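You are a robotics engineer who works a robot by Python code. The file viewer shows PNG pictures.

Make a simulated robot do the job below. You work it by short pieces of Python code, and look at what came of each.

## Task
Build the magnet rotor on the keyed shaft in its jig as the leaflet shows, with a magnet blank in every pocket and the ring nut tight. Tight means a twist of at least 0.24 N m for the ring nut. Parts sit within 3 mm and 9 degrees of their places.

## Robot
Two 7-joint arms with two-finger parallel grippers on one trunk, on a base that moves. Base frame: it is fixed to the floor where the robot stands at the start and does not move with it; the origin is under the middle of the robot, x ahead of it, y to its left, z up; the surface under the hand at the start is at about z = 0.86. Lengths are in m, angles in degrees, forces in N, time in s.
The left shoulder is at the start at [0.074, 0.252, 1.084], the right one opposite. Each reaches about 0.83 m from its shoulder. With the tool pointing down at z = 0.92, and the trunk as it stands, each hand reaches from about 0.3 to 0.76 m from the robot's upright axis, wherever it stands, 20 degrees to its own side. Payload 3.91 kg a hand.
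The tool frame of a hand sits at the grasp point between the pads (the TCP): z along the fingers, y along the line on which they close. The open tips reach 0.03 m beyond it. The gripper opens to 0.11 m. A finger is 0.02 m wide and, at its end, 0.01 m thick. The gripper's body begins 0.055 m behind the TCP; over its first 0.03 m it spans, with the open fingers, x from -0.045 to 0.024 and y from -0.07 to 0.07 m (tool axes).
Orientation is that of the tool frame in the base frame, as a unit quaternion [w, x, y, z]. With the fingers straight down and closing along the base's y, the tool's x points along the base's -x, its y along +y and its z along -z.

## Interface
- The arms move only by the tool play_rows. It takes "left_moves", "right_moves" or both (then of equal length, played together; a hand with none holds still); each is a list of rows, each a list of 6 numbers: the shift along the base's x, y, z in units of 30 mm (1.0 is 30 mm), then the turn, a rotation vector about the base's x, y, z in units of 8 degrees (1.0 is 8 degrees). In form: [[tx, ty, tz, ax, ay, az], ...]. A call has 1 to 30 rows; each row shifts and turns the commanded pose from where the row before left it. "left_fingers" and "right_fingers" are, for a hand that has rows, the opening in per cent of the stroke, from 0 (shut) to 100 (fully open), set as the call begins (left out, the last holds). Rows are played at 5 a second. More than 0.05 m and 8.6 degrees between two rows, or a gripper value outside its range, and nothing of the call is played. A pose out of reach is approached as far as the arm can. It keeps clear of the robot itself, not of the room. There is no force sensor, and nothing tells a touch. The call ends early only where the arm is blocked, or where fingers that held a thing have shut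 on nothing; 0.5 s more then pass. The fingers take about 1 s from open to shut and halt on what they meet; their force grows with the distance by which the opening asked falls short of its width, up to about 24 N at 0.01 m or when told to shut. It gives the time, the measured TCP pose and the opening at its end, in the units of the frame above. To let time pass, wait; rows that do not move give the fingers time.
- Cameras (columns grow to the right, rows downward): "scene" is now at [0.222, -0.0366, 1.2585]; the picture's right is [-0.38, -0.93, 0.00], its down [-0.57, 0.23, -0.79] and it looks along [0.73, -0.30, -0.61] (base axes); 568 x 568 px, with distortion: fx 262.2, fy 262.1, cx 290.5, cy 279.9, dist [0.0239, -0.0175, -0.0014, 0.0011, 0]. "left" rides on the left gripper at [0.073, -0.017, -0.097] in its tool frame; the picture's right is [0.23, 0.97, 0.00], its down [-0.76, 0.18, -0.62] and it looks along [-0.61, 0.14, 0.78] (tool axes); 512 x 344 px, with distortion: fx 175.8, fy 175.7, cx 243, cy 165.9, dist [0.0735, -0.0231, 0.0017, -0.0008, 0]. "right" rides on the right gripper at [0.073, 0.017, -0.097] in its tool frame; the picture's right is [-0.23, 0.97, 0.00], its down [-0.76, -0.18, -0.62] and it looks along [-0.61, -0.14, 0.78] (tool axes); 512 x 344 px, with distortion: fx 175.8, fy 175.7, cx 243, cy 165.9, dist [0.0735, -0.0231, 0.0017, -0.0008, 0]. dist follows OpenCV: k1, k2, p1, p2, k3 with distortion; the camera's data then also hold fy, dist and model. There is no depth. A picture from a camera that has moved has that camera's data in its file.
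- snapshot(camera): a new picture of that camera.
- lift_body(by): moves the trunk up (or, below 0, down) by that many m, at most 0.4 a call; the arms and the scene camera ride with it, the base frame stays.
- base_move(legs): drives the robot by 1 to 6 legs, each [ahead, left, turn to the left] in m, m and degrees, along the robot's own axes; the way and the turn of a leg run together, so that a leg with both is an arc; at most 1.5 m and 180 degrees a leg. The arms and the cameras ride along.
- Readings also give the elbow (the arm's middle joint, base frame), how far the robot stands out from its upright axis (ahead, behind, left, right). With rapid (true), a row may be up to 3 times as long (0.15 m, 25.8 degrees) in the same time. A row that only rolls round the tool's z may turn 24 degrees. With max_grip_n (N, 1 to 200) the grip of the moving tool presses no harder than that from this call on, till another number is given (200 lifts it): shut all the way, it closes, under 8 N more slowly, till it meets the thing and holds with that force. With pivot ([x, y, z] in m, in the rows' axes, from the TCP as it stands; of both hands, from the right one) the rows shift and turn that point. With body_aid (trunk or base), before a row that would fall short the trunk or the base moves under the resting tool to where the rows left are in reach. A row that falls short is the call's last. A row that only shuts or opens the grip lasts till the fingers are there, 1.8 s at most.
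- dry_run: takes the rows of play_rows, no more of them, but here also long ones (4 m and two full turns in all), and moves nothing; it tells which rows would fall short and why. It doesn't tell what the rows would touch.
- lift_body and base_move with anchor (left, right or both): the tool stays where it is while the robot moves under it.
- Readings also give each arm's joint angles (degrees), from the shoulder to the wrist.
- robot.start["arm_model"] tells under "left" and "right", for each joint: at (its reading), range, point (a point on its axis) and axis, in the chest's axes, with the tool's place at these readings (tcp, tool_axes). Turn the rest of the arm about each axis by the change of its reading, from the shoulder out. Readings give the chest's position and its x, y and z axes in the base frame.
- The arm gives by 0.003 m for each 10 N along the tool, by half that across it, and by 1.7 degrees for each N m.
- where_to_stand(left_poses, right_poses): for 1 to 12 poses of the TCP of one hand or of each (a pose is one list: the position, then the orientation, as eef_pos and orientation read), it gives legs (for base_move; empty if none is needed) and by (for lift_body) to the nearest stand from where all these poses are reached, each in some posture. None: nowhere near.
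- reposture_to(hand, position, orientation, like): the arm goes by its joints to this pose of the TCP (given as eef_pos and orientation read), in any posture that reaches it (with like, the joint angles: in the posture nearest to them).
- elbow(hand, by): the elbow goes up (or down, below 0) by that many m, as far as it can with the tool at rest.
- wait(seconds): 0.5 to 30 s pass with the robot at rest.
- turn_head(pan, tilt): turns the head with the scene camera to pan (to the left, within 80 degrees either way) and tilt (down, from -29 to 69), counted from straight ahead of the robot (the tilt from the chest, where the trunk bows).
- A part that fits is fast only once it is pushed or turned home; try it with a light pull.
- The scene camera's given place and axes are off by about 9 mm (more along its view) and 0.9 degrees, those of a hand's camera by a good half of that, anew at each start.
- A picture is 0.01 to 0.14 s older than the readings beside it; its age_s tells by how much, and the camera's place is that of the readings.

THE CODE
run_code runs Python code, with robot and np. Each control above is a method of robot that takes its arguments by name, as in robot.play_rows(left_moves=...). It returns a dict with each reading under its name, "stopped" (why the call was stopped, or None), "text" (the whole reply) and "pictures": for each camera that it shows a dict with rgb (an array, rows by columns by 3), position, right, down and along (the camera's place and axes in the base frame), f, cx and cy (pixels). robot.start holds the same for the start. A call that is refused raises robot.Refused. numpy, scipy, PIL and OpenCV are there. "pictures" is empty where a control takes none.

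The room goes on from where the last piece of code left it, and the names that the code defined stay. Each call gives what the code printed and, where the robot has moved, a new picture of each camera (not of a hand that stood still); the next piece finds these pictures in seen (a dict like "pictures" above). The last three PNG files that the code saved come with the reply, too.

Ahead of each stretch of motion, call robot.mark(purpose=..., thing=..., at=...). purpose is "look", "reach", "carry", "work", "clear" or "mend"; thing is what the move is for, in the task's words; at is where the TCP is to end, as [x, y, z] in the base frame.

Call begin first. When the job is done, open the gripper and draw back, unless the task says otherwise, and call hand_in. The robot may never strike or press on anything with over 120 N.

Request:
begin()

```text
The code runs in /workdir/runs/start0.
t: 0.0
left_eef_pos: [0.3477, 0.1115, 1.1258]
left_orientation: [0.0, 0.0, 1.0, 0.0]
left_finger_gap: 0.11
left_joint angles: [141.7, 30.5, -67.8, 116.8, 122.5, -109.1, 95.5]
left_elbow: [0.3519, 0.3972, 1.1996]
right_eef_pos: [0.3923, -0.1785, 1.13]
right_orientation: [0.0, 0.0, 1.0, 0.0]
right_finger_gap: 0.11
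right_joint angles: [138.3, 40.1, -66.4, 112.9, -61.7, 115.2, -97.9]
right_elbow: [0.333, -0.4442, 1.1743]
trunk travel left (down, up): [-0.348, 0.167]
robot x, y, heading: [-0.0023, -0.0006, 0.1]
stands out: [0.441, 0.307, 0.468, 0.519]
chest position: [0.0574, 0.0014, 1.0936]
chest axes: [[0.8581, 0.0, -0.5135], [0.0, 1.0, 0.0], [0.5135, 0.0, 0.8581]]
head pan, tilt: [-22.3, 37.7]
at 0 s; pictures: scene, right, left
```

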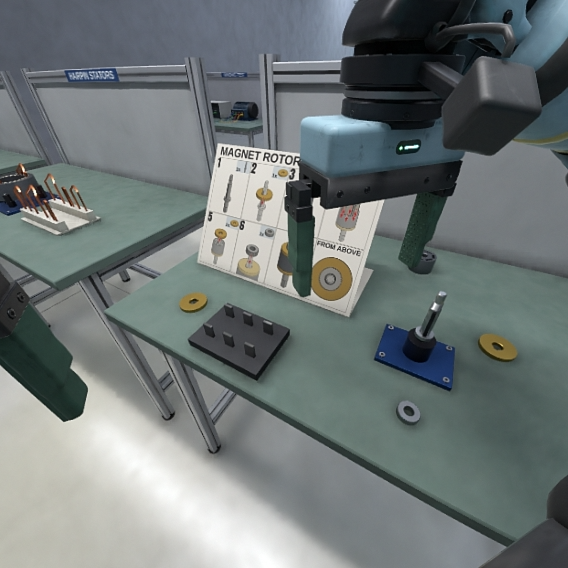

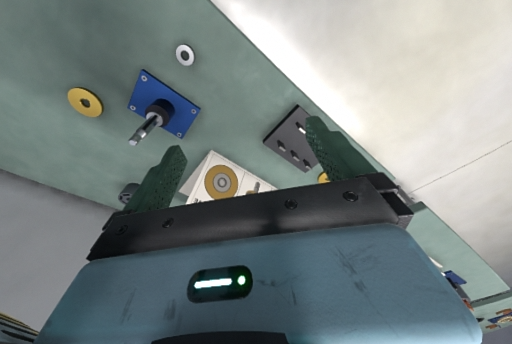

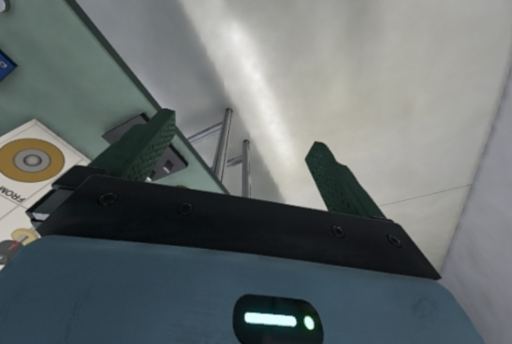

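```python
import pprint
s=robot.start
for k,v in s.items():
    if k not in('pictures','text'): print(k, v)
print(s['text'])
for c,p in s['pictures'].items():
    print(c,{k:(v if k!='rgb' else v.shape) for k,v in p.items()})
from PIL import Image
im=Image.fromarray(s['pictures']['scene']['rgb'])
im.crop((170,120,400,330)).resize((1150,1050),Image.LANCZOS).save('a.png')
im.resize((1136,1136),Image.LANCZOS).save('b.png')
```

```text
stopped None
t 0.0
left_eef_pos [0.3477, 0.1115, 1.1258]
left_orientation [0.0, 0.0, 1.0, 0.0]
left_finger_gap 0.11
left_joint angles [141.7, 30.5, -67.8, 116.8, 122.5, -109.1, 95.5]
left_elbow [0.3519, 0.3972, 1.1996]
right_eef_pos [0.3923, -0.1785, 1.13]
right_orientation [0.0, 0.0, 1.0, 0.0]
right_finger_gap 0.11
right_joint angles [138.3, 40.1, -66.4, 112.9, -61.7, 115.2, -97.9]
right_elbow [0.333, -0.4442, 1.1743]
trunk travel left (down, up) [-0.348, 0.167]
robot x, y, heading [-0.0023, -0.0006, 0.1]
stands out [0.441, 0.307, 0.468, 0.519]
chest position [0.0574, 0.0014, 1.0936]
chest axes [[0.8581, 0.0, -0.5135], [0.0, 1.0, 0.0], [0.5135, 0.0, 0.8581]]
head pan, tilt [-22.3, 37.7]
arm_model {'left': {'at': [141.7, 30.47, -67.77, 116.78, 122.48, -109.06, 95.54], 'range': [[-66.0, 170.0], [-23.0, 147.0], [-147.0, 147.0], [2.0, 144.0], [-164.0, 164.0], [-115.0, 115.0], [-172.0, 172.0]], 'point': [[0.02, 0.182, 0.0], [0.02, 0.252, 0.0], [0.0733, 0.3026, 0.0675], [0.1976, 0.3968, 0.2432], [0.1877, 0.3071, 0.2924], [0.1363, 0.1106, 0.3412], [0.1645, 0.1106, 0.294]], 'axis': [[0.0, -1.0, 0.0], [-0.7847, 0.0, 0.6198], [-0.5342, -0.5071, -0.6764], [0.8453, -0.3261, -0.4232], [0.246, 0.9407, -0.2335], [-0.8541, 0.0964, -0.5112], [-0.5136, 0.0001, 0.8581]], 'slides': [False, False, False, False, False, False, False], 'tcp': [0.2339, 0.1106, 0.1781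], 'tool_axes': [[-0.8581, -0.0001, -0.5136], [0.0, 1.0, -0.0001], [0.5136, -0.0001, -0.8581]]}, 'right': {'at': [138.33, 40.09, -66.4, 112.94, -61.72, 115.16, -97.85], 'range': [[-66.0, 170.0], [-23.0, 147.0], [-147.0, 147.0], [2.0, 144.0], [-164.0, 164.0], [-115.0, 115.0], [-172.0, 172.0]], 'point': [[0.02, -0.182, 0.0], [0.02, -0.252, 0.0], [0.0708, -0.3163, 0.0571], [0.1921, -0.4453, 0.2114], [0.1962, -0.3667, 0.2775], [0.1727, -0.1794, 0.367], [0.201, -0.1794, 0.3198]], 'axis': [[0.0, -1.0, 0.0], [0.7469, 0.0, -0.6649], [0.5087, -0.6439, 0.5715], [-0.8559, -0.3063, 0.4167], [-0.1123, 0.8966, 0.4283], [-0.8501, 0.1365, -0.5087], [0.5135, 0.0, -0.8581]], 'slides': [False, False, False, False, False, False, False], 'tcp': [0.2703, -0.1794, 0.204], 'tool_axes': [[-0.8581, -0.0001, -0.5135], [-0.0001, 1.0, 0.0], [0.5135, 0.0, -0.8581]]}}
t: 0.0
left_eef_pos: [0.3477, 0.1115, 1.1258]
left_orientation: [0.0, 0.0, 1.0, 0.0]
left_finger_gap: 0.11
left_joint angles: [141.7, 30.5, -67.8, 116.8, 122.5, -109.1, 95.5]
left_elbow: [0.3519, 0.3972, 1.1996]
right_eef_pos: [0.3923, -0.1785, 1.13]
right_orientation: [0.0, 0.0, 1.0, 0.0]
right_finger_gap: 0.11
right_joint angles: [138.3, 40.1, -66.4, 112.9, -61.7, 115.2, -97.9]
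right_elbow: [0.333, -0.4442, 1.1743]
trunk travel left (down, up): [-0.348, 0.167]
robot x, y, heading: [-0.0023, -0.0006, 0.1]
stands out: [0.441, 0.307, 0.468, 0.519]
chest position: [0.0574, 0.0014, 1.0936]
chest axes: [[0.8581, 0.0, -0.5135], [0.0, 1.0, 0.0], [0.5135, 0.0, 0.8581]]
head pan, tilt: [-22.3, 37.7]
scene {'position': array([ 0.222 , -0.0366,  1.2585]), 'right': array([-0.3788, -0.9255,  0.    ]), 'down': array([-0.5663,  0.2318, -0.7909]), 'along': array([ 0.732 , -0.2996, -0.6119]), 'f': 262.2, 'cx': 290.5, 'cy': 279.9, 'fy': 262.1, 'dist': array([ 0.0239, -0.0175, -0.0014,  0.0011,  0.    ]), 'model': 'radial', 'age_s': 0.043, 'rgb': (568, 568, 3)}
right {'position': array([ 0.32  , -0.1631,  1.2273]), 'right': array([2.274e-01, 9.738e-01, 4.000e-04]), 'down': array([ 0.7614, -0.178 ,  0.6233]), 'along': array([ 0.607 , -0.1414, -0.7821]), 'f': 175.8, 'cx': 243.0, 'cy': 165.9, 'fy': 175.7, 'dist': array([ 0.0735, -0.0231,  0.0017, -0.0008,  0.    ]), 'model': 'radial', 'age_s': 0.024, 'rgb': (344, 512, 3)}
left {'position': array([0.2754, 0.0944, 1.224 ]), 'right': array([-2.280e-01,  9.736e-01, -8.000e-04]), 'down': array([0.7615, 0.1788, 0.623 ]), 'along': array([ 0.6067,  0.1415, -0.7822]), 'f': 175.8, 'cx': 243.0, 'cy': 165.9, 'fy': 175.7, 'dist': array([ 0.0735, -0.0231,  0.0017, -0.0008,  0.    ]), 'model': 'radial', 'age_s': 0.042, 'rgb': (344, 512, 3)}
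at 0 s; pictures: a.png, b.png
```

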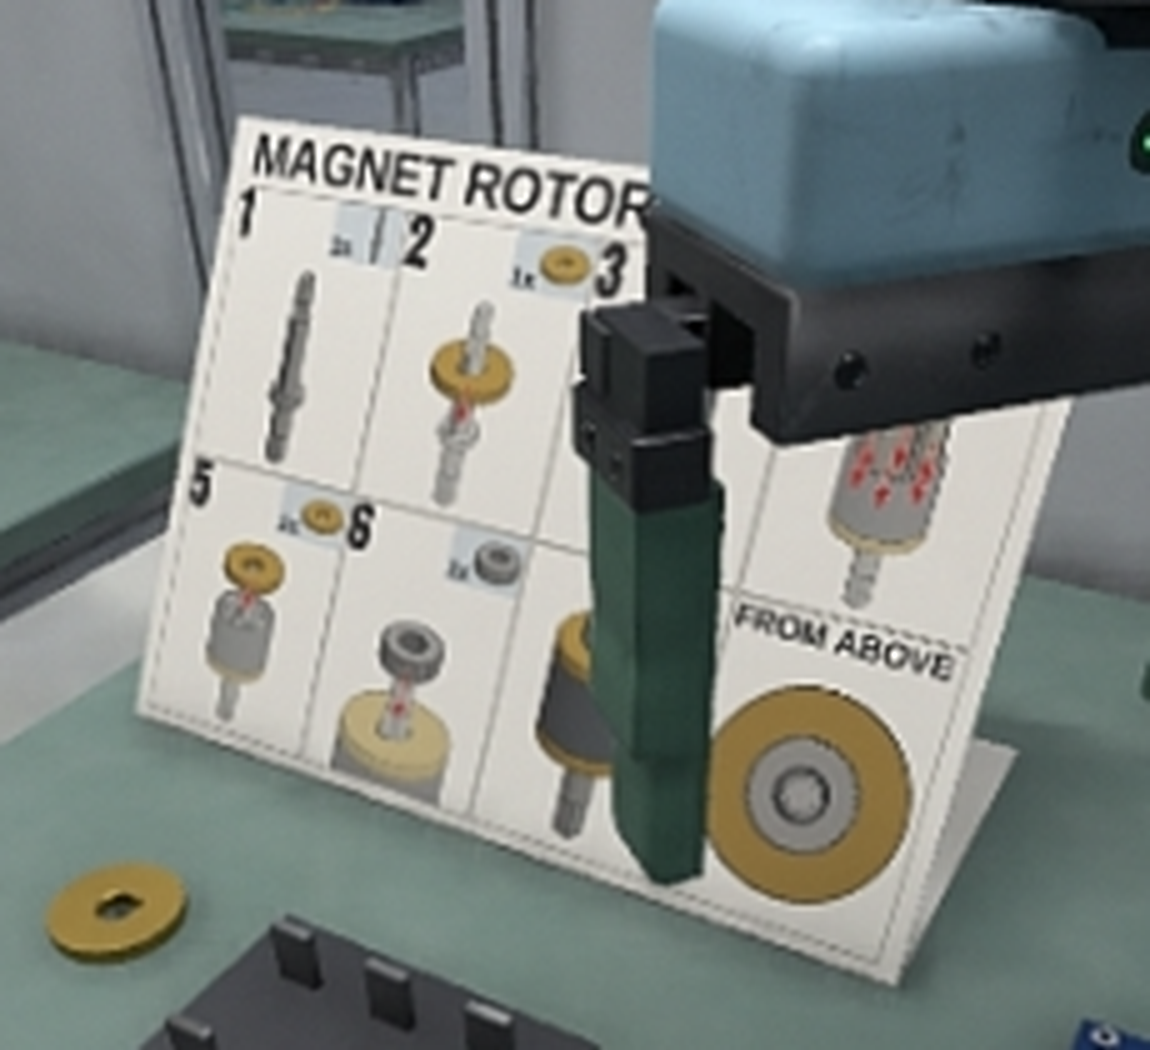

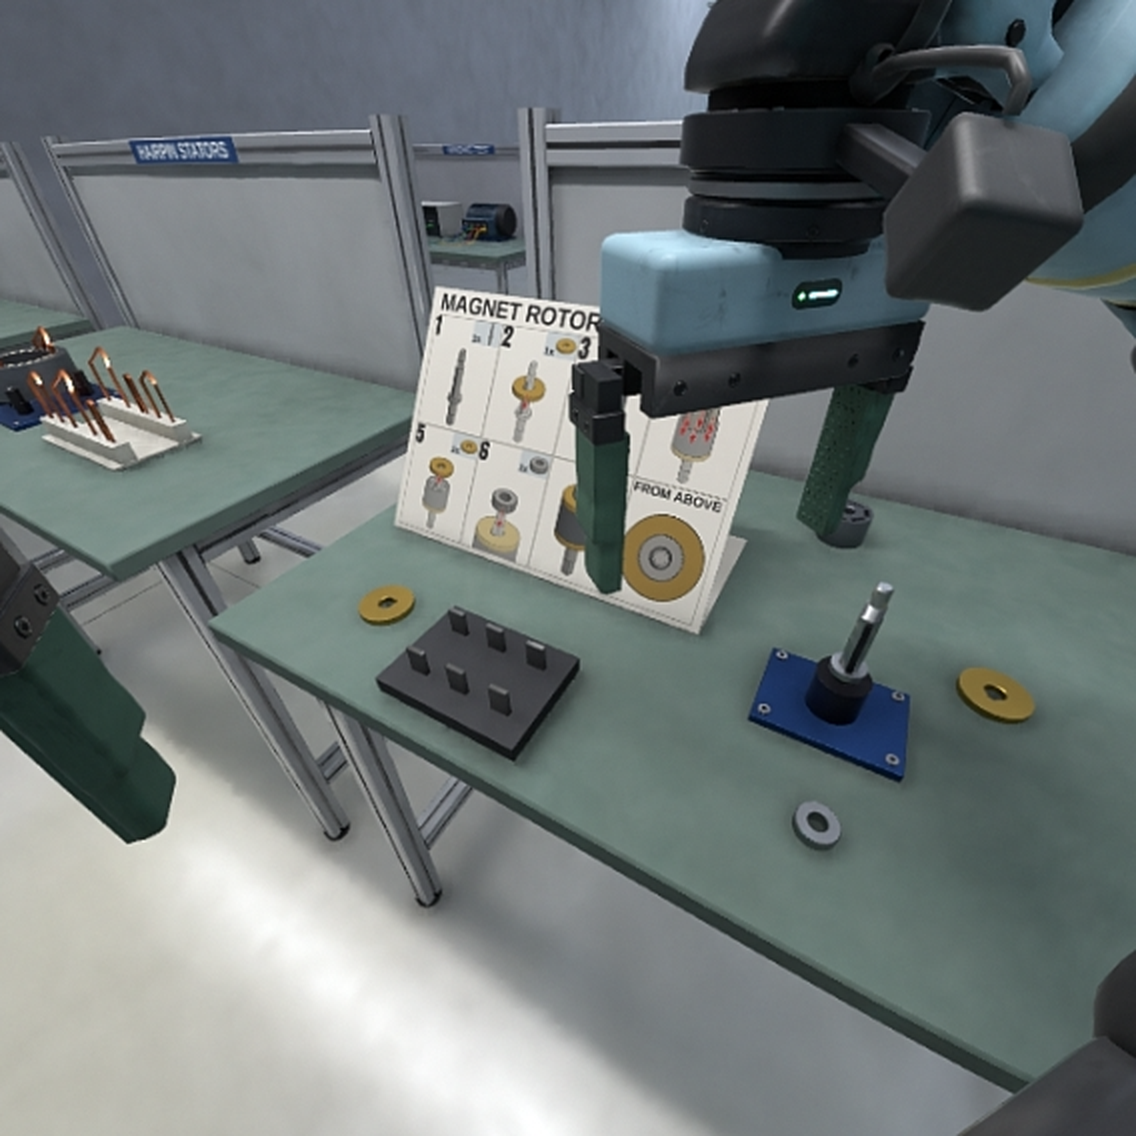

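```python
import cv2
from scipy.spatial.transform import Rotation as R
def K_of(p): return np.array([[p['f'],0,p['cx']],[0,p.get('fy',p['f']),p['cy']],[0,0,1.]])
def Rc(p):
    M=np.array([p['right'],p['down'],p['along']]).T
    u,_,vt=np.linalg.svd(M); return u@vt
def ray(p,uv):
    n=cv2.undistortPoints(np.array([[uv]],float),K_of(p),np.array(p['dist'],float))[0,0]
    d=Rc(p)@np.array([n[0],n[1],1.]); return d/np.linalg.norm(d)
def onz(p,uv,z):
    d=ray(p,uv); o=np.array(p['position']); return o+d*(z-o[2])/d[2]
def proj(p,X):
    X=np.atleast_2d(np.array(X,float)); Xc=(X-np.array(p['position']))@Rc(p)
    uv,_=cv2.projectPoints(Xc,np.zeros(3),np.zeros(3),K_of(p),np.array(p['dist'],float)); return uv[:,0,:]
def tri(obs):
    A=np.zeros((3,3));b=np.zeros(3)
    for p,uv in obs:
        d=ray(p,uv);M=np.eye(3)-np.outer(d,d);A+=M;b+=M@np.array(p['position'])
    X=np.linalg.solve(A,b)
    return X,[np.round(proj(p,X)[0]-uv,1) for p,uv in obs]
def crop(p,box,sc,name,grid=True):
    x0,y0,x1,y1=box
    im=Image.fromarray(p['rgb'] if isinstance(p,dict) else p).crop(box).resize((int((x1-x0)*sc),int((y1-y0)*sc)),Image.BICUBIC)
    if grid:
        from PIL import ImageDraw
        d=ImageDraw.Draw(im)
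        st=10 if (x1-x0)<=160 else 20 if (x1-x0)<320 else 50
        for x in range((x0//st+1)*st,x1,st):
            X=(x-x0+.5)*sc; d.line([(X,0),(X,8)],fill=(255,255,0)); d.text((X+2,8),str(x),fill=(255,255,0))
        for y in range((y0//st+1)*st,y1,st):
            Y=(y-y0+.5)*sc; d.line([(0,Y),(8,Y)],fill=(255,255,0)); d.text((10,Y-5),str(y),fill=(255,255,0))
    im.save(name); return im
np.set_printoptions(precision=4,suppress=True)
S0=s['pictures']['scene'];R0=s['pictures']['right']
pts={'corner':(105,312),'edge2':(515,542),'ringL':(193,302),'ringR':(498,347),'nut':(408,411),'jigbase':(420,352),'core':(423,268),'leafL':(197,262),'leafR':(349,316),'tray':(239,340),'backedge1':(400,240),'backedge2':(565,277),'leftedge':(196,255)}
for k,v in pts.items(): print(k,onz(S0,v,0.86))
print(tri([(S0,(408.5,411)),(R0,(184.5,55))]))
print(tri([(S0,(498,346)),(R0,(85,102))]))
print(tri([(S0,(442,294)),(R0,(132,143))]))
crop(S0,(360,230,530,440),6,'a.png');crop(R0,(50,30,230,220),6,'b.png')
```

```text
corner [0.7445 0.1772 0.86  ]
edge2 [ 0.1736 -0.2802  0.86  ]
ringL [0.7064 0.0007 0.86  ]
ringR [ 0.3646 -0.5097  0.86  ]
nut [ 0.3337 -0.2728  0.86  ]
jigbase [ 0.4101 -0.3685  0.86  ]
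core [ 0.6141 -0.572   0.86  ]
leafL [ 0.8683 -0.0266  0.86  ]
leafR [ 0.537  -0.2986  0.86  ]
tray [ 0.5619 -0.0691  0.86  ]
backedge1 [ 0.7564 -0.6184  0.86  ]
backedge2 [ 0.449  -0.8688  0.86  ]
leftedge [ 0.9059 -0.0282  0.86  ]
(array([ 0.3388, -0.2775,  0.8495]), [array([-2.2, -0.9]), array([-1.7, -1.4])])
(array([ 0.3694, -0.5042,  0.861 ]), [array([-4.3, -0.4]), array([-4.3, -1.4])])
(array([ 0.4133, -0.3522,  1.0035]), [array([-3. , -0.6]), array([-3. , -1.3])])
at 0 s; pictures: a.png, b.png
```

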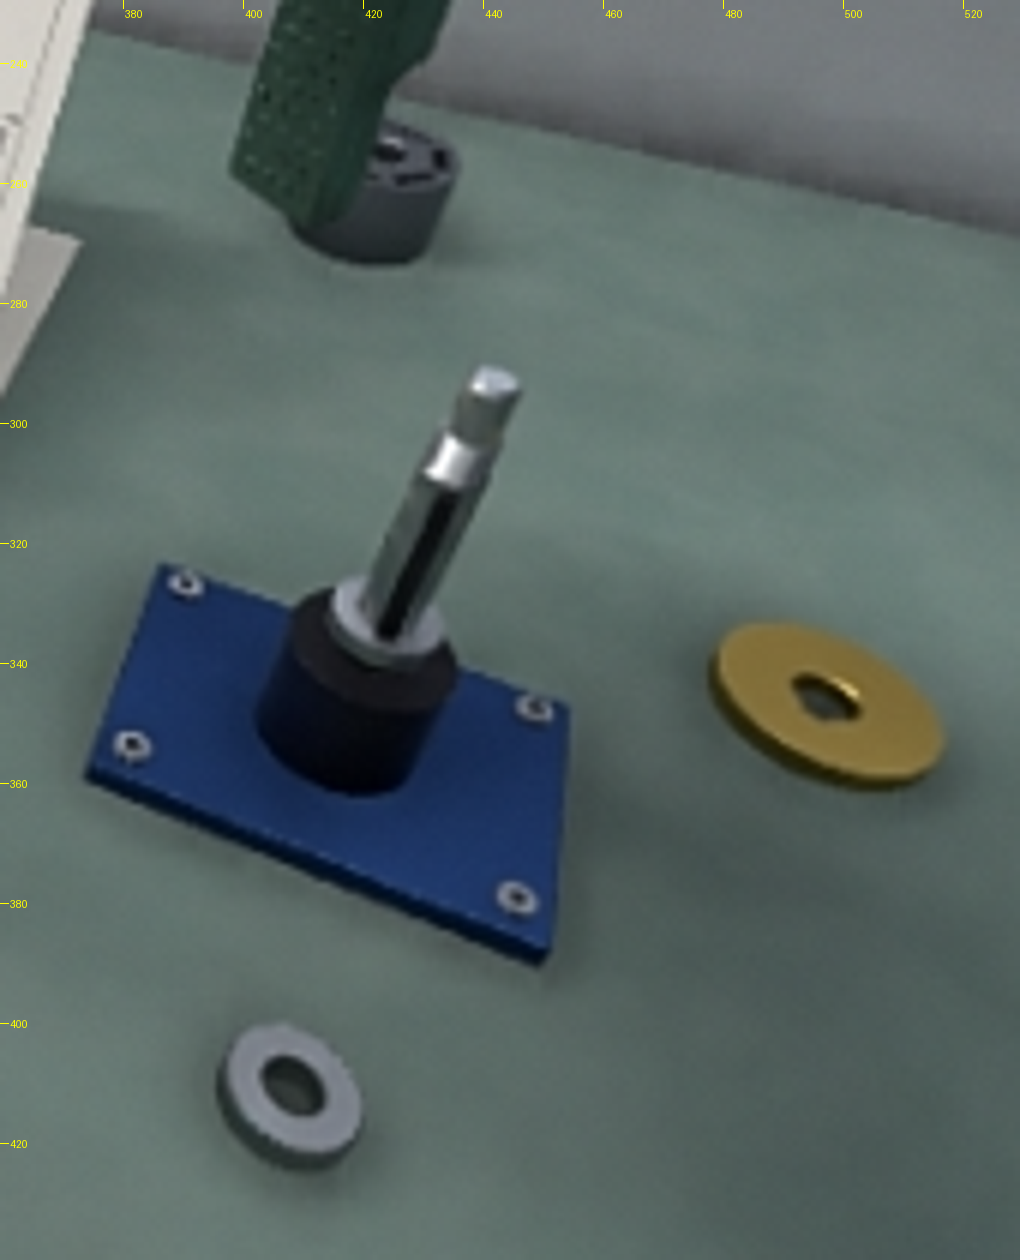

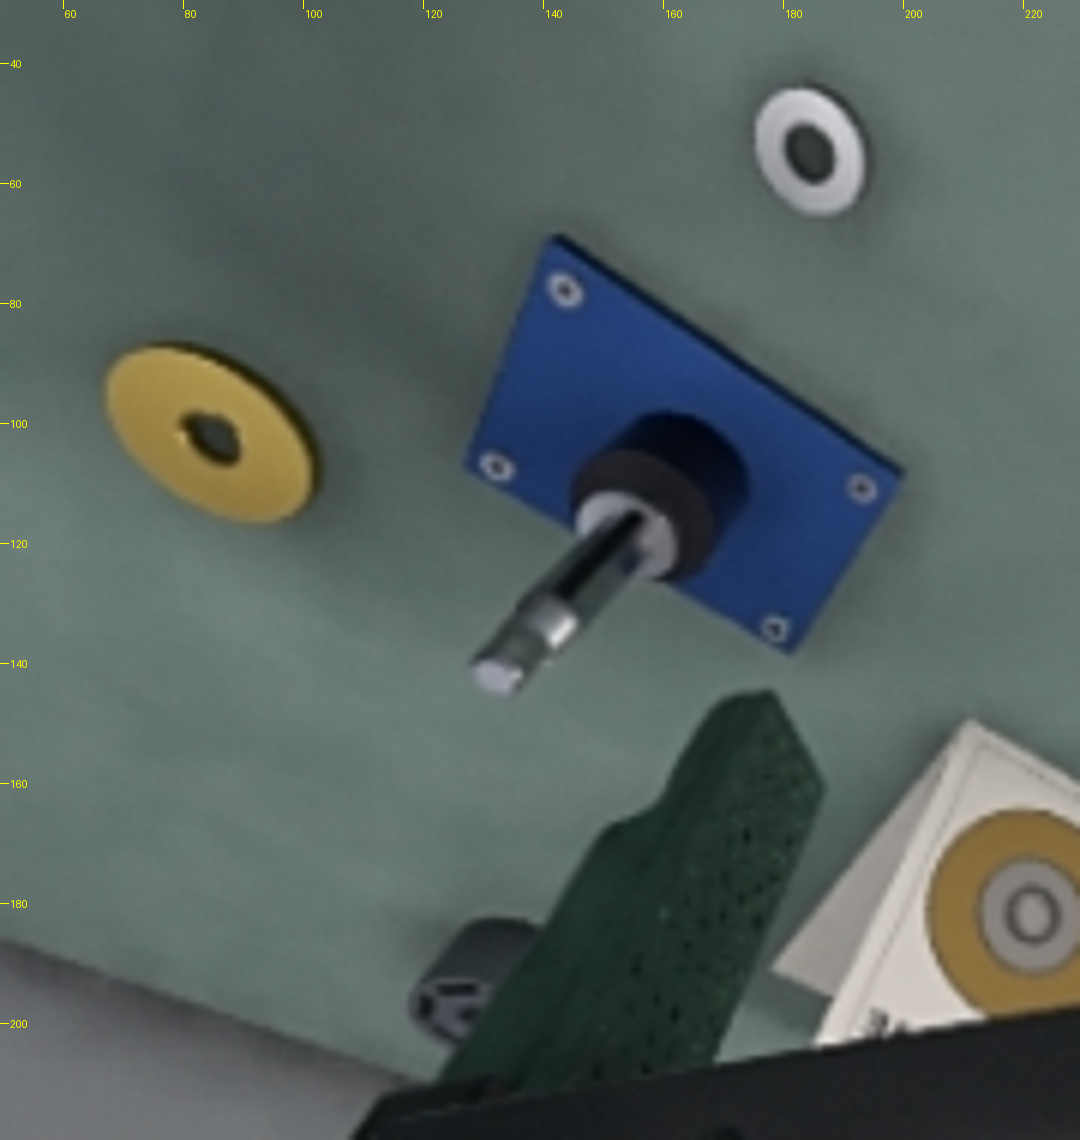

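```python
robot.mark(purpose="look",thing="the bench with the rotor parts",at=[0.3923,-0.1785,1.13])
r=robot.turn_head(pan=-62,tilt=25)
print(r['text']); print(r['pictures'].keys())
p=robot.snapshot(camera='scene')['pictures']['scene']; S1=p
print({k:v for k,v in p.items() if k!='rgb'})
crop(p,(0,0,568,568),2,'a.png')
```

```text
t: 2.2
left_eef_pos: [0.3478, 0.1115, 1.1258]
left_orientation: [0.0, 0.0, 1.0, 0.0]
left_finger_gap: 0.11
left_joint angles: [141.7, 30.5, -67.8, 116.8, 122.5, -109.1, 95.5]
left_elbow: [0.3519, 0.3972, 1.1996]
right_eef_pos: [0.3923, -0.1785, 1.13]
right_orientation: [0.0, 0.0, 1.0, 0.0]
right_finger_gap: 0.11
right_joint angles: [138.3, 40.1, -66.4, 112.9, -61.7, 115.2, -97.9]
right_elbow: [0.333, -0.4442, 1.1743]
trunk travel left (down, up): [-0.348, 0.167]
robot x, y, heading: [-0.0023, -0.0006, 0.1]
stands out: [0.441, 0.307, 0.468, 0.519]
chest position: [0.0574, 0.0014, 1.0936]
chest axes: [[0.8581, 0.0, -0.5135], [0.0, 1.0, 0.0], [0.5135, 0.0, 0.8581]]
head pan, tilt: [-62.0, 25.0]
dict_keys([])
{'position': array([ 0.1813, -0.0916,  1.2809]), 'right': array([-0.8826, -0.4701,  0.    ]), 'down': array([-0.1986,  0.3727, -0.9064]), 'along': array([ 0.4262, -0.8   , -0.4223]), 'f': 262.2, 'cx': 290.5, 'cy': 279.9, 'fy': 262.1, 'dist': array([ 0.0239, -0.0175, -0.0014,  0.0011,  0.    ]), 'model': 'radial', 'age_s': 0.043}
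at 2 s; pictures: scene, a.png
```

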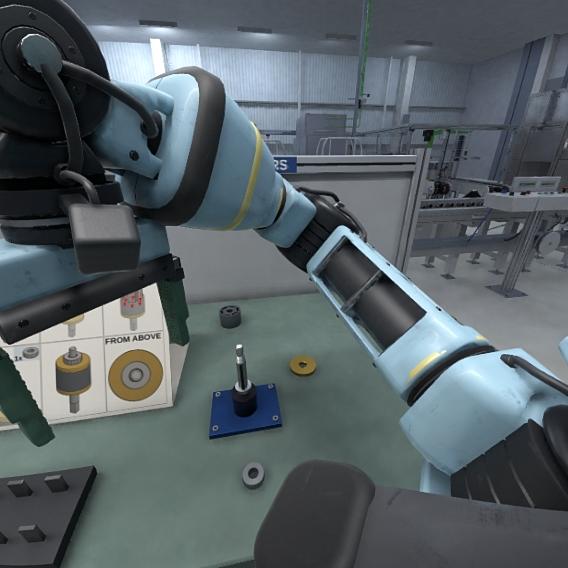

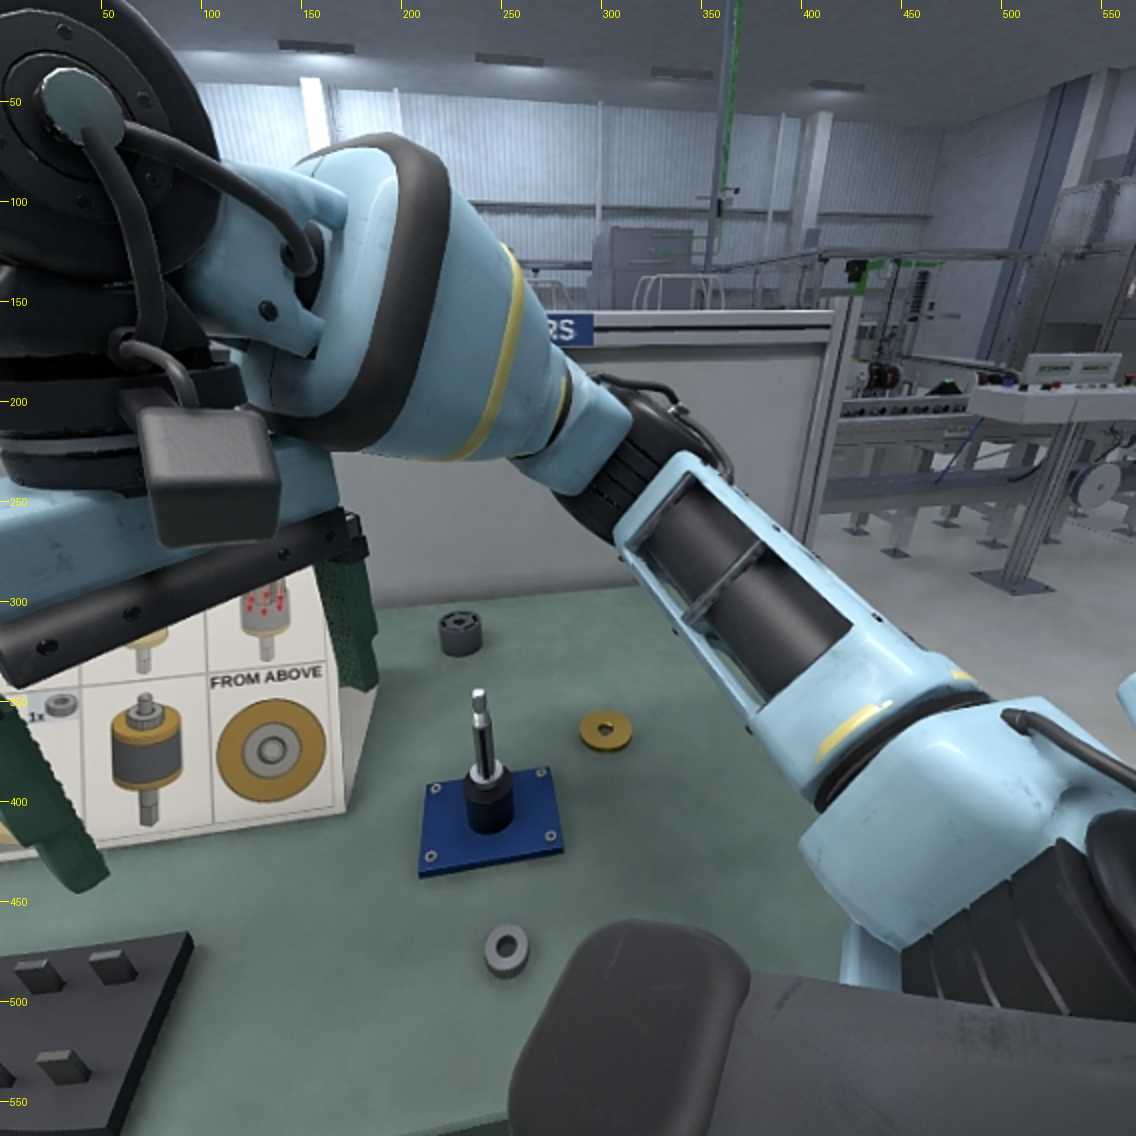

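```python
crop(S1,(195,295,325,445),8,'a.png');crop(S1,(20,270,190,430),6,'b.png')
n=np.array([0.625,-0.7805]);vv=np.array([0.7805,0.625])
for k,uv,z in [('core',(230,322),.86),('ringR',(302.5,364),.866),('nut',(253,473),.87),('jig',(245,407),.868),('back1',(190,304),.86),('back2',(315,293),.86),('front',(240,560),.86)]:
    X=onz(S1,uv,z);print(k,X,X[:2]@n,X[:2]@vv)
for a,b in [((390.3,326.6),(217.7,393.8)),((448.3,347.2),(270.3,386)),((445.3,378.8),(275.3,417.5)),((381.3,353.5),(215,428))]:
    print(tri([(S0,a),(S1,b)]),onz(S0,a,.868),onz(S1,b,.868))
```

```text
core [ 0.6244 -0.5598  0.86  ] 0.827164672708464 0.13745287082104973
ringR [ 0.3689 -0.5002  0.866 ] 0.6209294458493092 -0.024696470175295054
nut [ 0.335  -0.2653  0.87  ] 0.4163936157213373 0.0956580789936544
jig [ 0.413  -0.3498  0.868 ] 0.5311611510594408 0.10371323534539506
back1 [ 0.8019 -0.5792  0.86  ] 0.9532653056781908 0.2638644308524458
back2 [ 0.4818 -0.8344  0.86  ] 0.9523839491053356 -0.1455174369498622
front [ 0.2976 -0.1854  0.86  ] 0.33069005204652346 0.11645547005703932
(array([ 0.461 , -0.3349,  0.8903]), [array([-0. , -0.2]), array([0.1, 0.2])]) [ 0.4752 -0.3527  0.868 ] [ 0.4774 -0.349   0.868 ]
(array([ 0.3846, -0.3931,  0.8928]), [array([-0. , -0.2]), array([0.1, 0.2])]) [ 0.3953 -0.4169  0.868 ] [ 0.398  -0.4126  0.868 ]
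(array([ 0.3431, -0.3424,  0.8908]), [array([-0.1, -0.4]), array([0.2, 0.4])]) [ 0.35   -0.3608  0.868 ] [ 0.3533 -0.3575  0.868 ]
(array([ 0.4186, -0.2821,  0.8898]), [array([-0. , -0.4]), array([0.2, 0.4])]) [ 0.4295 -0.2961  0.868 ] [ 0.4326 -0.2931  0.868 ]
at 2 s; pictures: a.png, b.png
```

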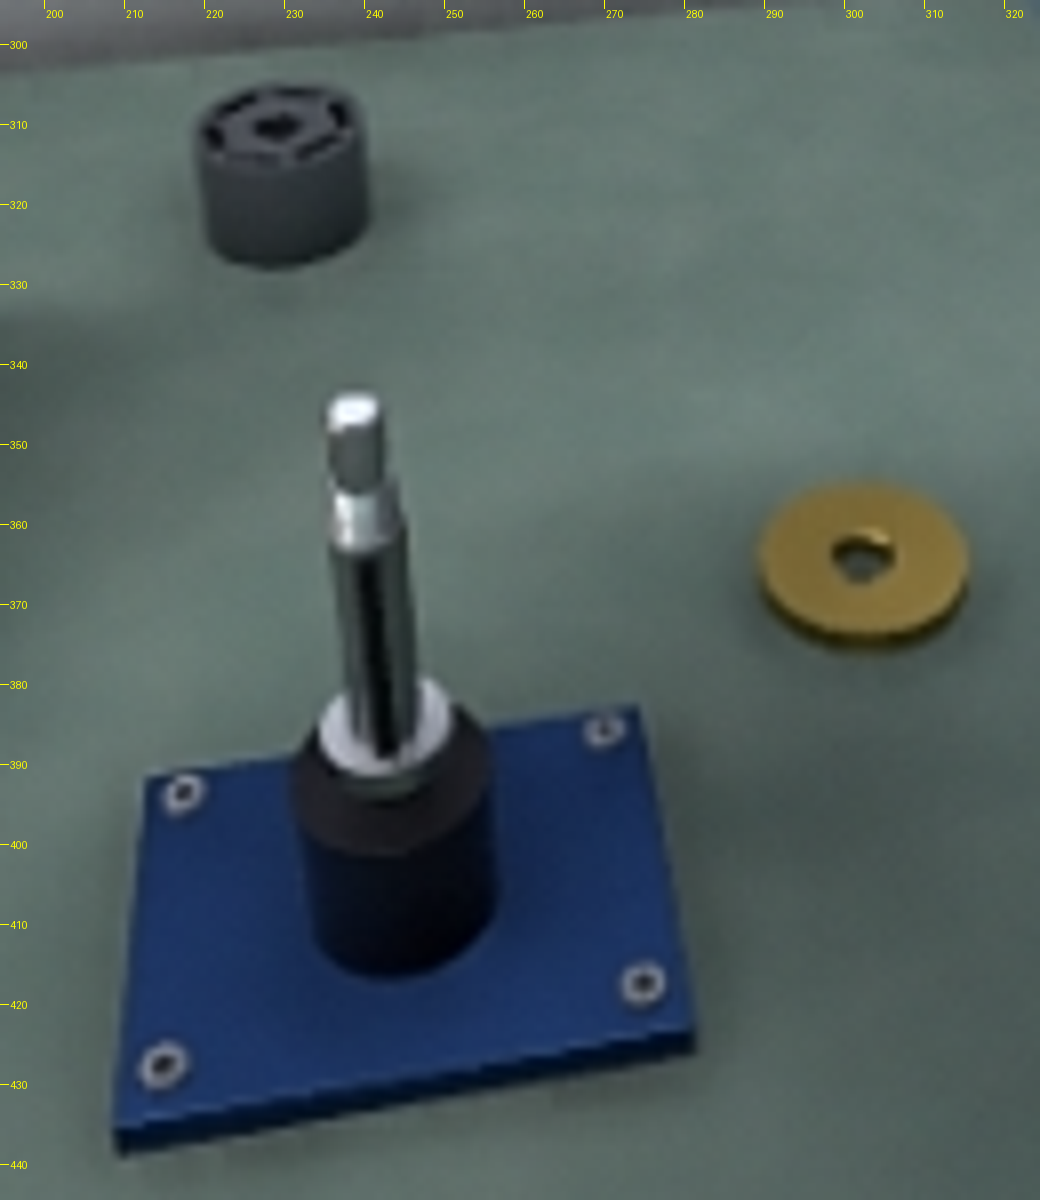

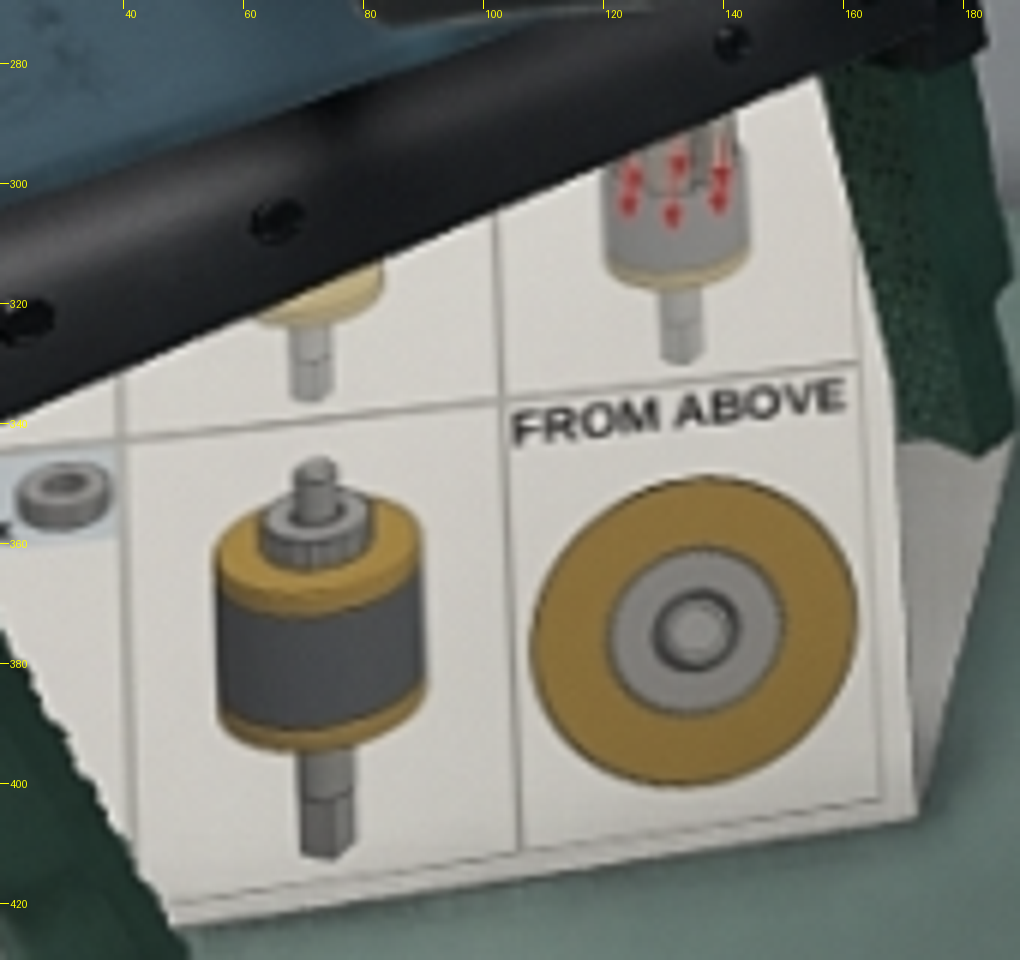

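```python
AM=s['arm_model']['right']
def fk(q,AM=AM):
    Rm=np.eye(3);t=np.zeros(3);P=[]
    for i in range(7):
        a=np.array(AM['axis'][i]);a=a/np.linalg.norm(a);pt=np.array(AM['point'][i])
        P.append(Rm@pt+t)
        Ri=R.from_rotvec(a*np.radians(q[i]-AM['at'][i])).as_matrix()
        t=t+Rm@(pt-Ri@pt);Rm=Rm@Ri
    return Rm@np.array(AM['tcp'])+t,Rm@np.array(AM['tool_axes']),P
for e in (2,20,40,60,90,120,135,144):
    q=list(AM['at']);q[3]=e;_,_,P=fk(q);print(e,np.linalg.norm(P[5]-P[1]))
RD=R.from_quat([0,1,0,0])
def Ryaw(y): return R.from_euler('z',y,degrees=True)*RD
def wxyz(r): q=r.as_quat();return [float(q[3]),float(q[0]),float(q[1]),float(q[2])]
def pose(p,y): return [float(a) for a in p]+wxyz(Ryaw(y))
T={'ringR':pose([.367,-.505,.892],0),'jig':pose([.412,-.353,.95],0),'jigup':pose([.412,-.353,1.07],0),'core':pose([.62,-.565,.90],0),'tray':pose([.56,-.07,.92],0),'nut':pose([.334,-.27,.892],0),'ringL':pose([.706,0,.892],0)}
for k,v in T.items():
    print(k,robot.where_to_stand(right_poses=[v])['text'])
print(robot.where_to_stand(right_poses=list(T.values()))['text'])
print(robot.where_to_stand(right_poses=[v for k,v in T.items() if k!='nut'])['text'])
```

```text
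2 0.6410117075164192
20 0.6407613574501682
40 0.6220216447204929
60 0.5844163373849834
90 0.4953010604330087
120 0.37259289922472816
135 0.3012397563007271
144 0.2559479694889474
ringR legs: []
by: 0.0
jig legs: []
by: 0.0
jigup legs: []
by: 0.0
core legs: [[0.15, 0.0, 0.0]]
by: 0.0
tray legs: []
by: 0.0
nut legs: []
by: 0.0
ringL legs: [[0.15, 0.075, 0.0]]
by: 0.0
legs: [[0.0, 0.0, 15.0]]
by: -0.2
legs: [[0.15, 0.075, 0.0]]
by: 0.0
at 2 s; pictures: scene
```

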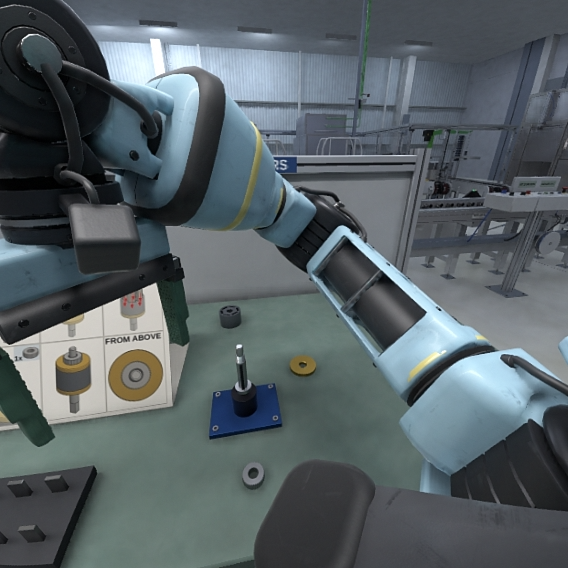

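```python
robot.mark(purpose="reach",thing="the stand for the rotor parts and the jig",at=[0.472,-0.108,1.13])
r=robot.base_move(legs=[[0.08,0.07,0]])
print(r['text'])
LOG=[]
def keep(r,tag):
    global last
    last=r
    d={'tag':tag,'pos':np.array(r['right_eef_pos']),'q':np.array(r['right_orientation']),'gap':r['right_finger_gap'],'j':r['right_joint angles'],'t':r['t']}
    for c in ('right','scene'):
        d[c]=robot.snapshot(camera=c)['pictures'][c]
    LOG.append(d);return d
d=keep(r,'stand')
print({k:v for k,v in d['right'].items() if k!='rgb'})
print(robot.snapshot(camera='right')['text'])
crop(d['scene'],(0,200,400,568),3,'a.png');crop(d['right'],(0,0,400,260),3,'b.png')
```

```text
t: 3.8
left_eef_pos: [0.4307, 0.1791, 1.1259]
left_orientation: [0.0, 0.0, 1.0, 0.0]
left_finger_gap: 0.11
left_joint angles: [141.7, 30.5, -67.8, 116.8, 122.5, -109.1, 95.5]
left_elbow: [0.434, 0.4616, 1.2003]
right_eef_pos: [0.4748, -0.1107, 1.1291]
right_orientation: [0.0, 0.0, 1.0, 0.0]
right_finger_gap: 0.11
right_joint angles: [138.3, 40.1, -66.4, 112.9, -61.7, 115.2, -97.9]
right_elbow: [0.4102, -0.3781, 1.1782]
trunk travel left (down, up): [-0.348, 0.167]
robot x, y, heading: [0.0844, 0.066, 0.1]
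stands out: [0.442, 0.306, 0.469, 0.518]
chest position: [0.1379, 0.0677, 1.0938]
chest axes: [[0.8577, -0.0002, -0.5142], [-0.0001, 1.0, -0.0005], [0.5142, 0.0005, 0.8577]]
head pan, tilt: [-61.9, 25.0]
{'position': array([ 0.4027, -0.0945,  1.2264]), 'right': array([ 0.2263,  0.974 , -0.0021]), 'down': array([ 0.7627, -0.1759,  0.6223]), 'along': array([ 0.6058, -0.1424, -0.7828]), 'f': 175.8, 'cx': 243.0, 'cy': 165.9, 'fy': 175.7, 'dist': array([ 0.0735, -0.0231,  0.0017, -0.0008,  0.    ]), 'model': 'radial', 'age_s': 0.052}
taken
at 4 s; pictures: scene, right, left, a.png, b.png
```

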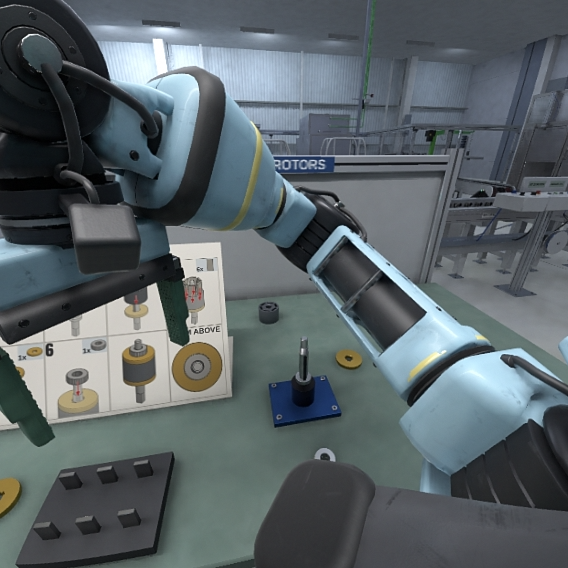

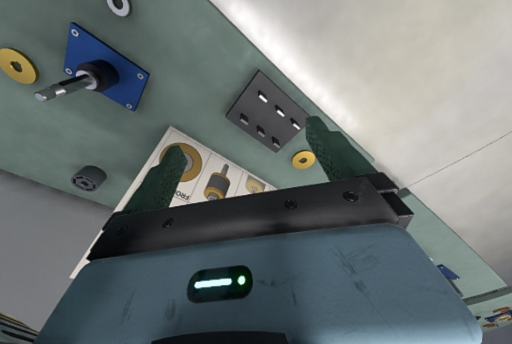

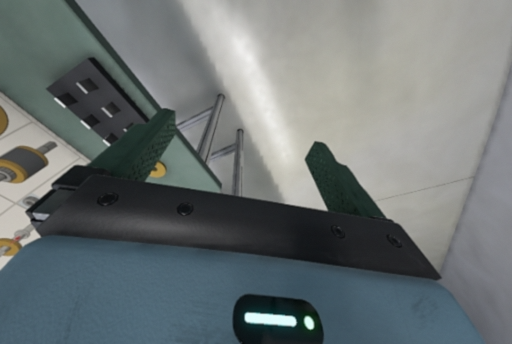

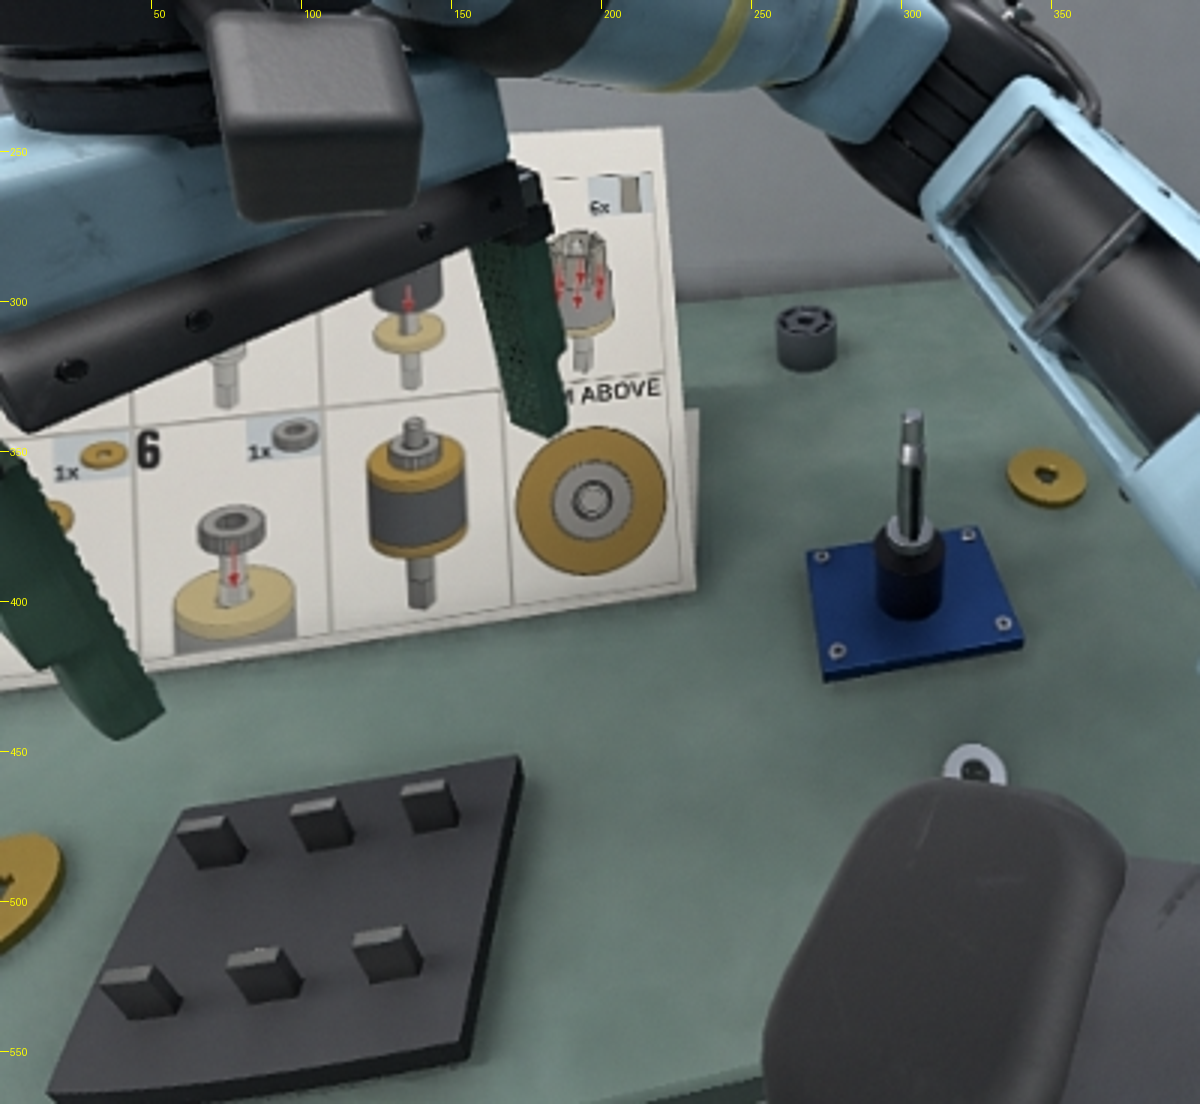

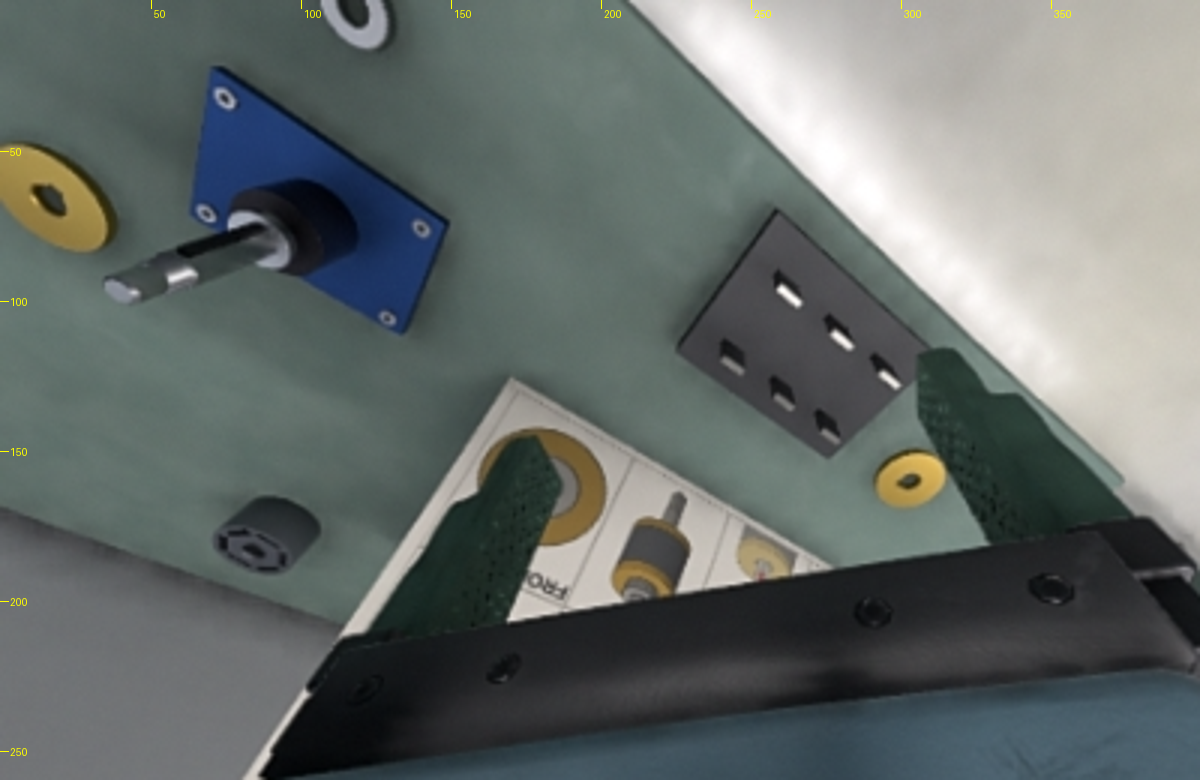

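```python
print(repr(r['right_eef_pos']),repr(r['right_orientation']),d['right']['position'].tolist(),d['right']['right'].tolist())
def topview(p,c,z,half=0.04,res=0.0002):
    N=int(round(2*half/res))
    g=(np.arange(N)+.5)*res-half
    # image right = +x, image up = +y
    X,Y=np.meshgrid(c[0]+g,c[1]-g)
    uv=proj(p,np.c_[X.ravel(),Y.ravel(),np.full(N*N,z)]).reshape(N,N,2).astype(np.float32)
    return cv2.remap(p['rgb'],uv[...,0],uv[...,1],cv2.INTER_CUBIC)
def avgsnap(c,n=6):
    ps=[robot.snapshot(camera=c)['pictures'][c] for i in range(n)]
    p=dict(ps[-1]);a=np.mean([q['rgb'].astype(np.float32) for q in ps],0)
    p['f32']=a;p['rgb']=np.clip(a+.5,0,255).astype(np.uint8);p['sd']=np.std([q['rgb'].astype(float) for q in ps],0).mean();return p
import time
t0=time.time();S2=avgsnap('scene');R2=avgsnap('right');print(time.time()-t0,S2['sd'],R2['sd'])
d['scene']=S2;d['right']=R2
ims=[]
for p,uv in [(S0,(497,345.5)),(S1,(302.4,364.3)),(S2,(348.3,358)),(R0,(84.5,102.3)),(R2,(16,66))]:
    c=onz(p,uv,.868);print(c);ims.append(topview(p,c,.868))
ims.append(np.zeros_like(ims[0]))
Image.fromarray(np.vstack([np.hstack(ims[:3]),np.hstack(ims[3:])])).save('a.png')
```

```text
[0.4748, -0.1107, 1.1291] [0.0, 0.0, 1.0, 0.0] [0.4027, -0.0945, 1.2264] [0.2263, 0.974, -0.0021]
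12.646856307983398 0.6780152447191348 4.935166764041615
[ 0.3648 -0.5018  0.868 ]
[ 0.3678 -0.4973  0.868 ]
[ 0.3668 -0.4965  0.868 ]
[ 0.3728 -0.4933  0.868 ]
[ 0.3763 -0.491   0.868 ]
at 4 s; pictures: a.png
```

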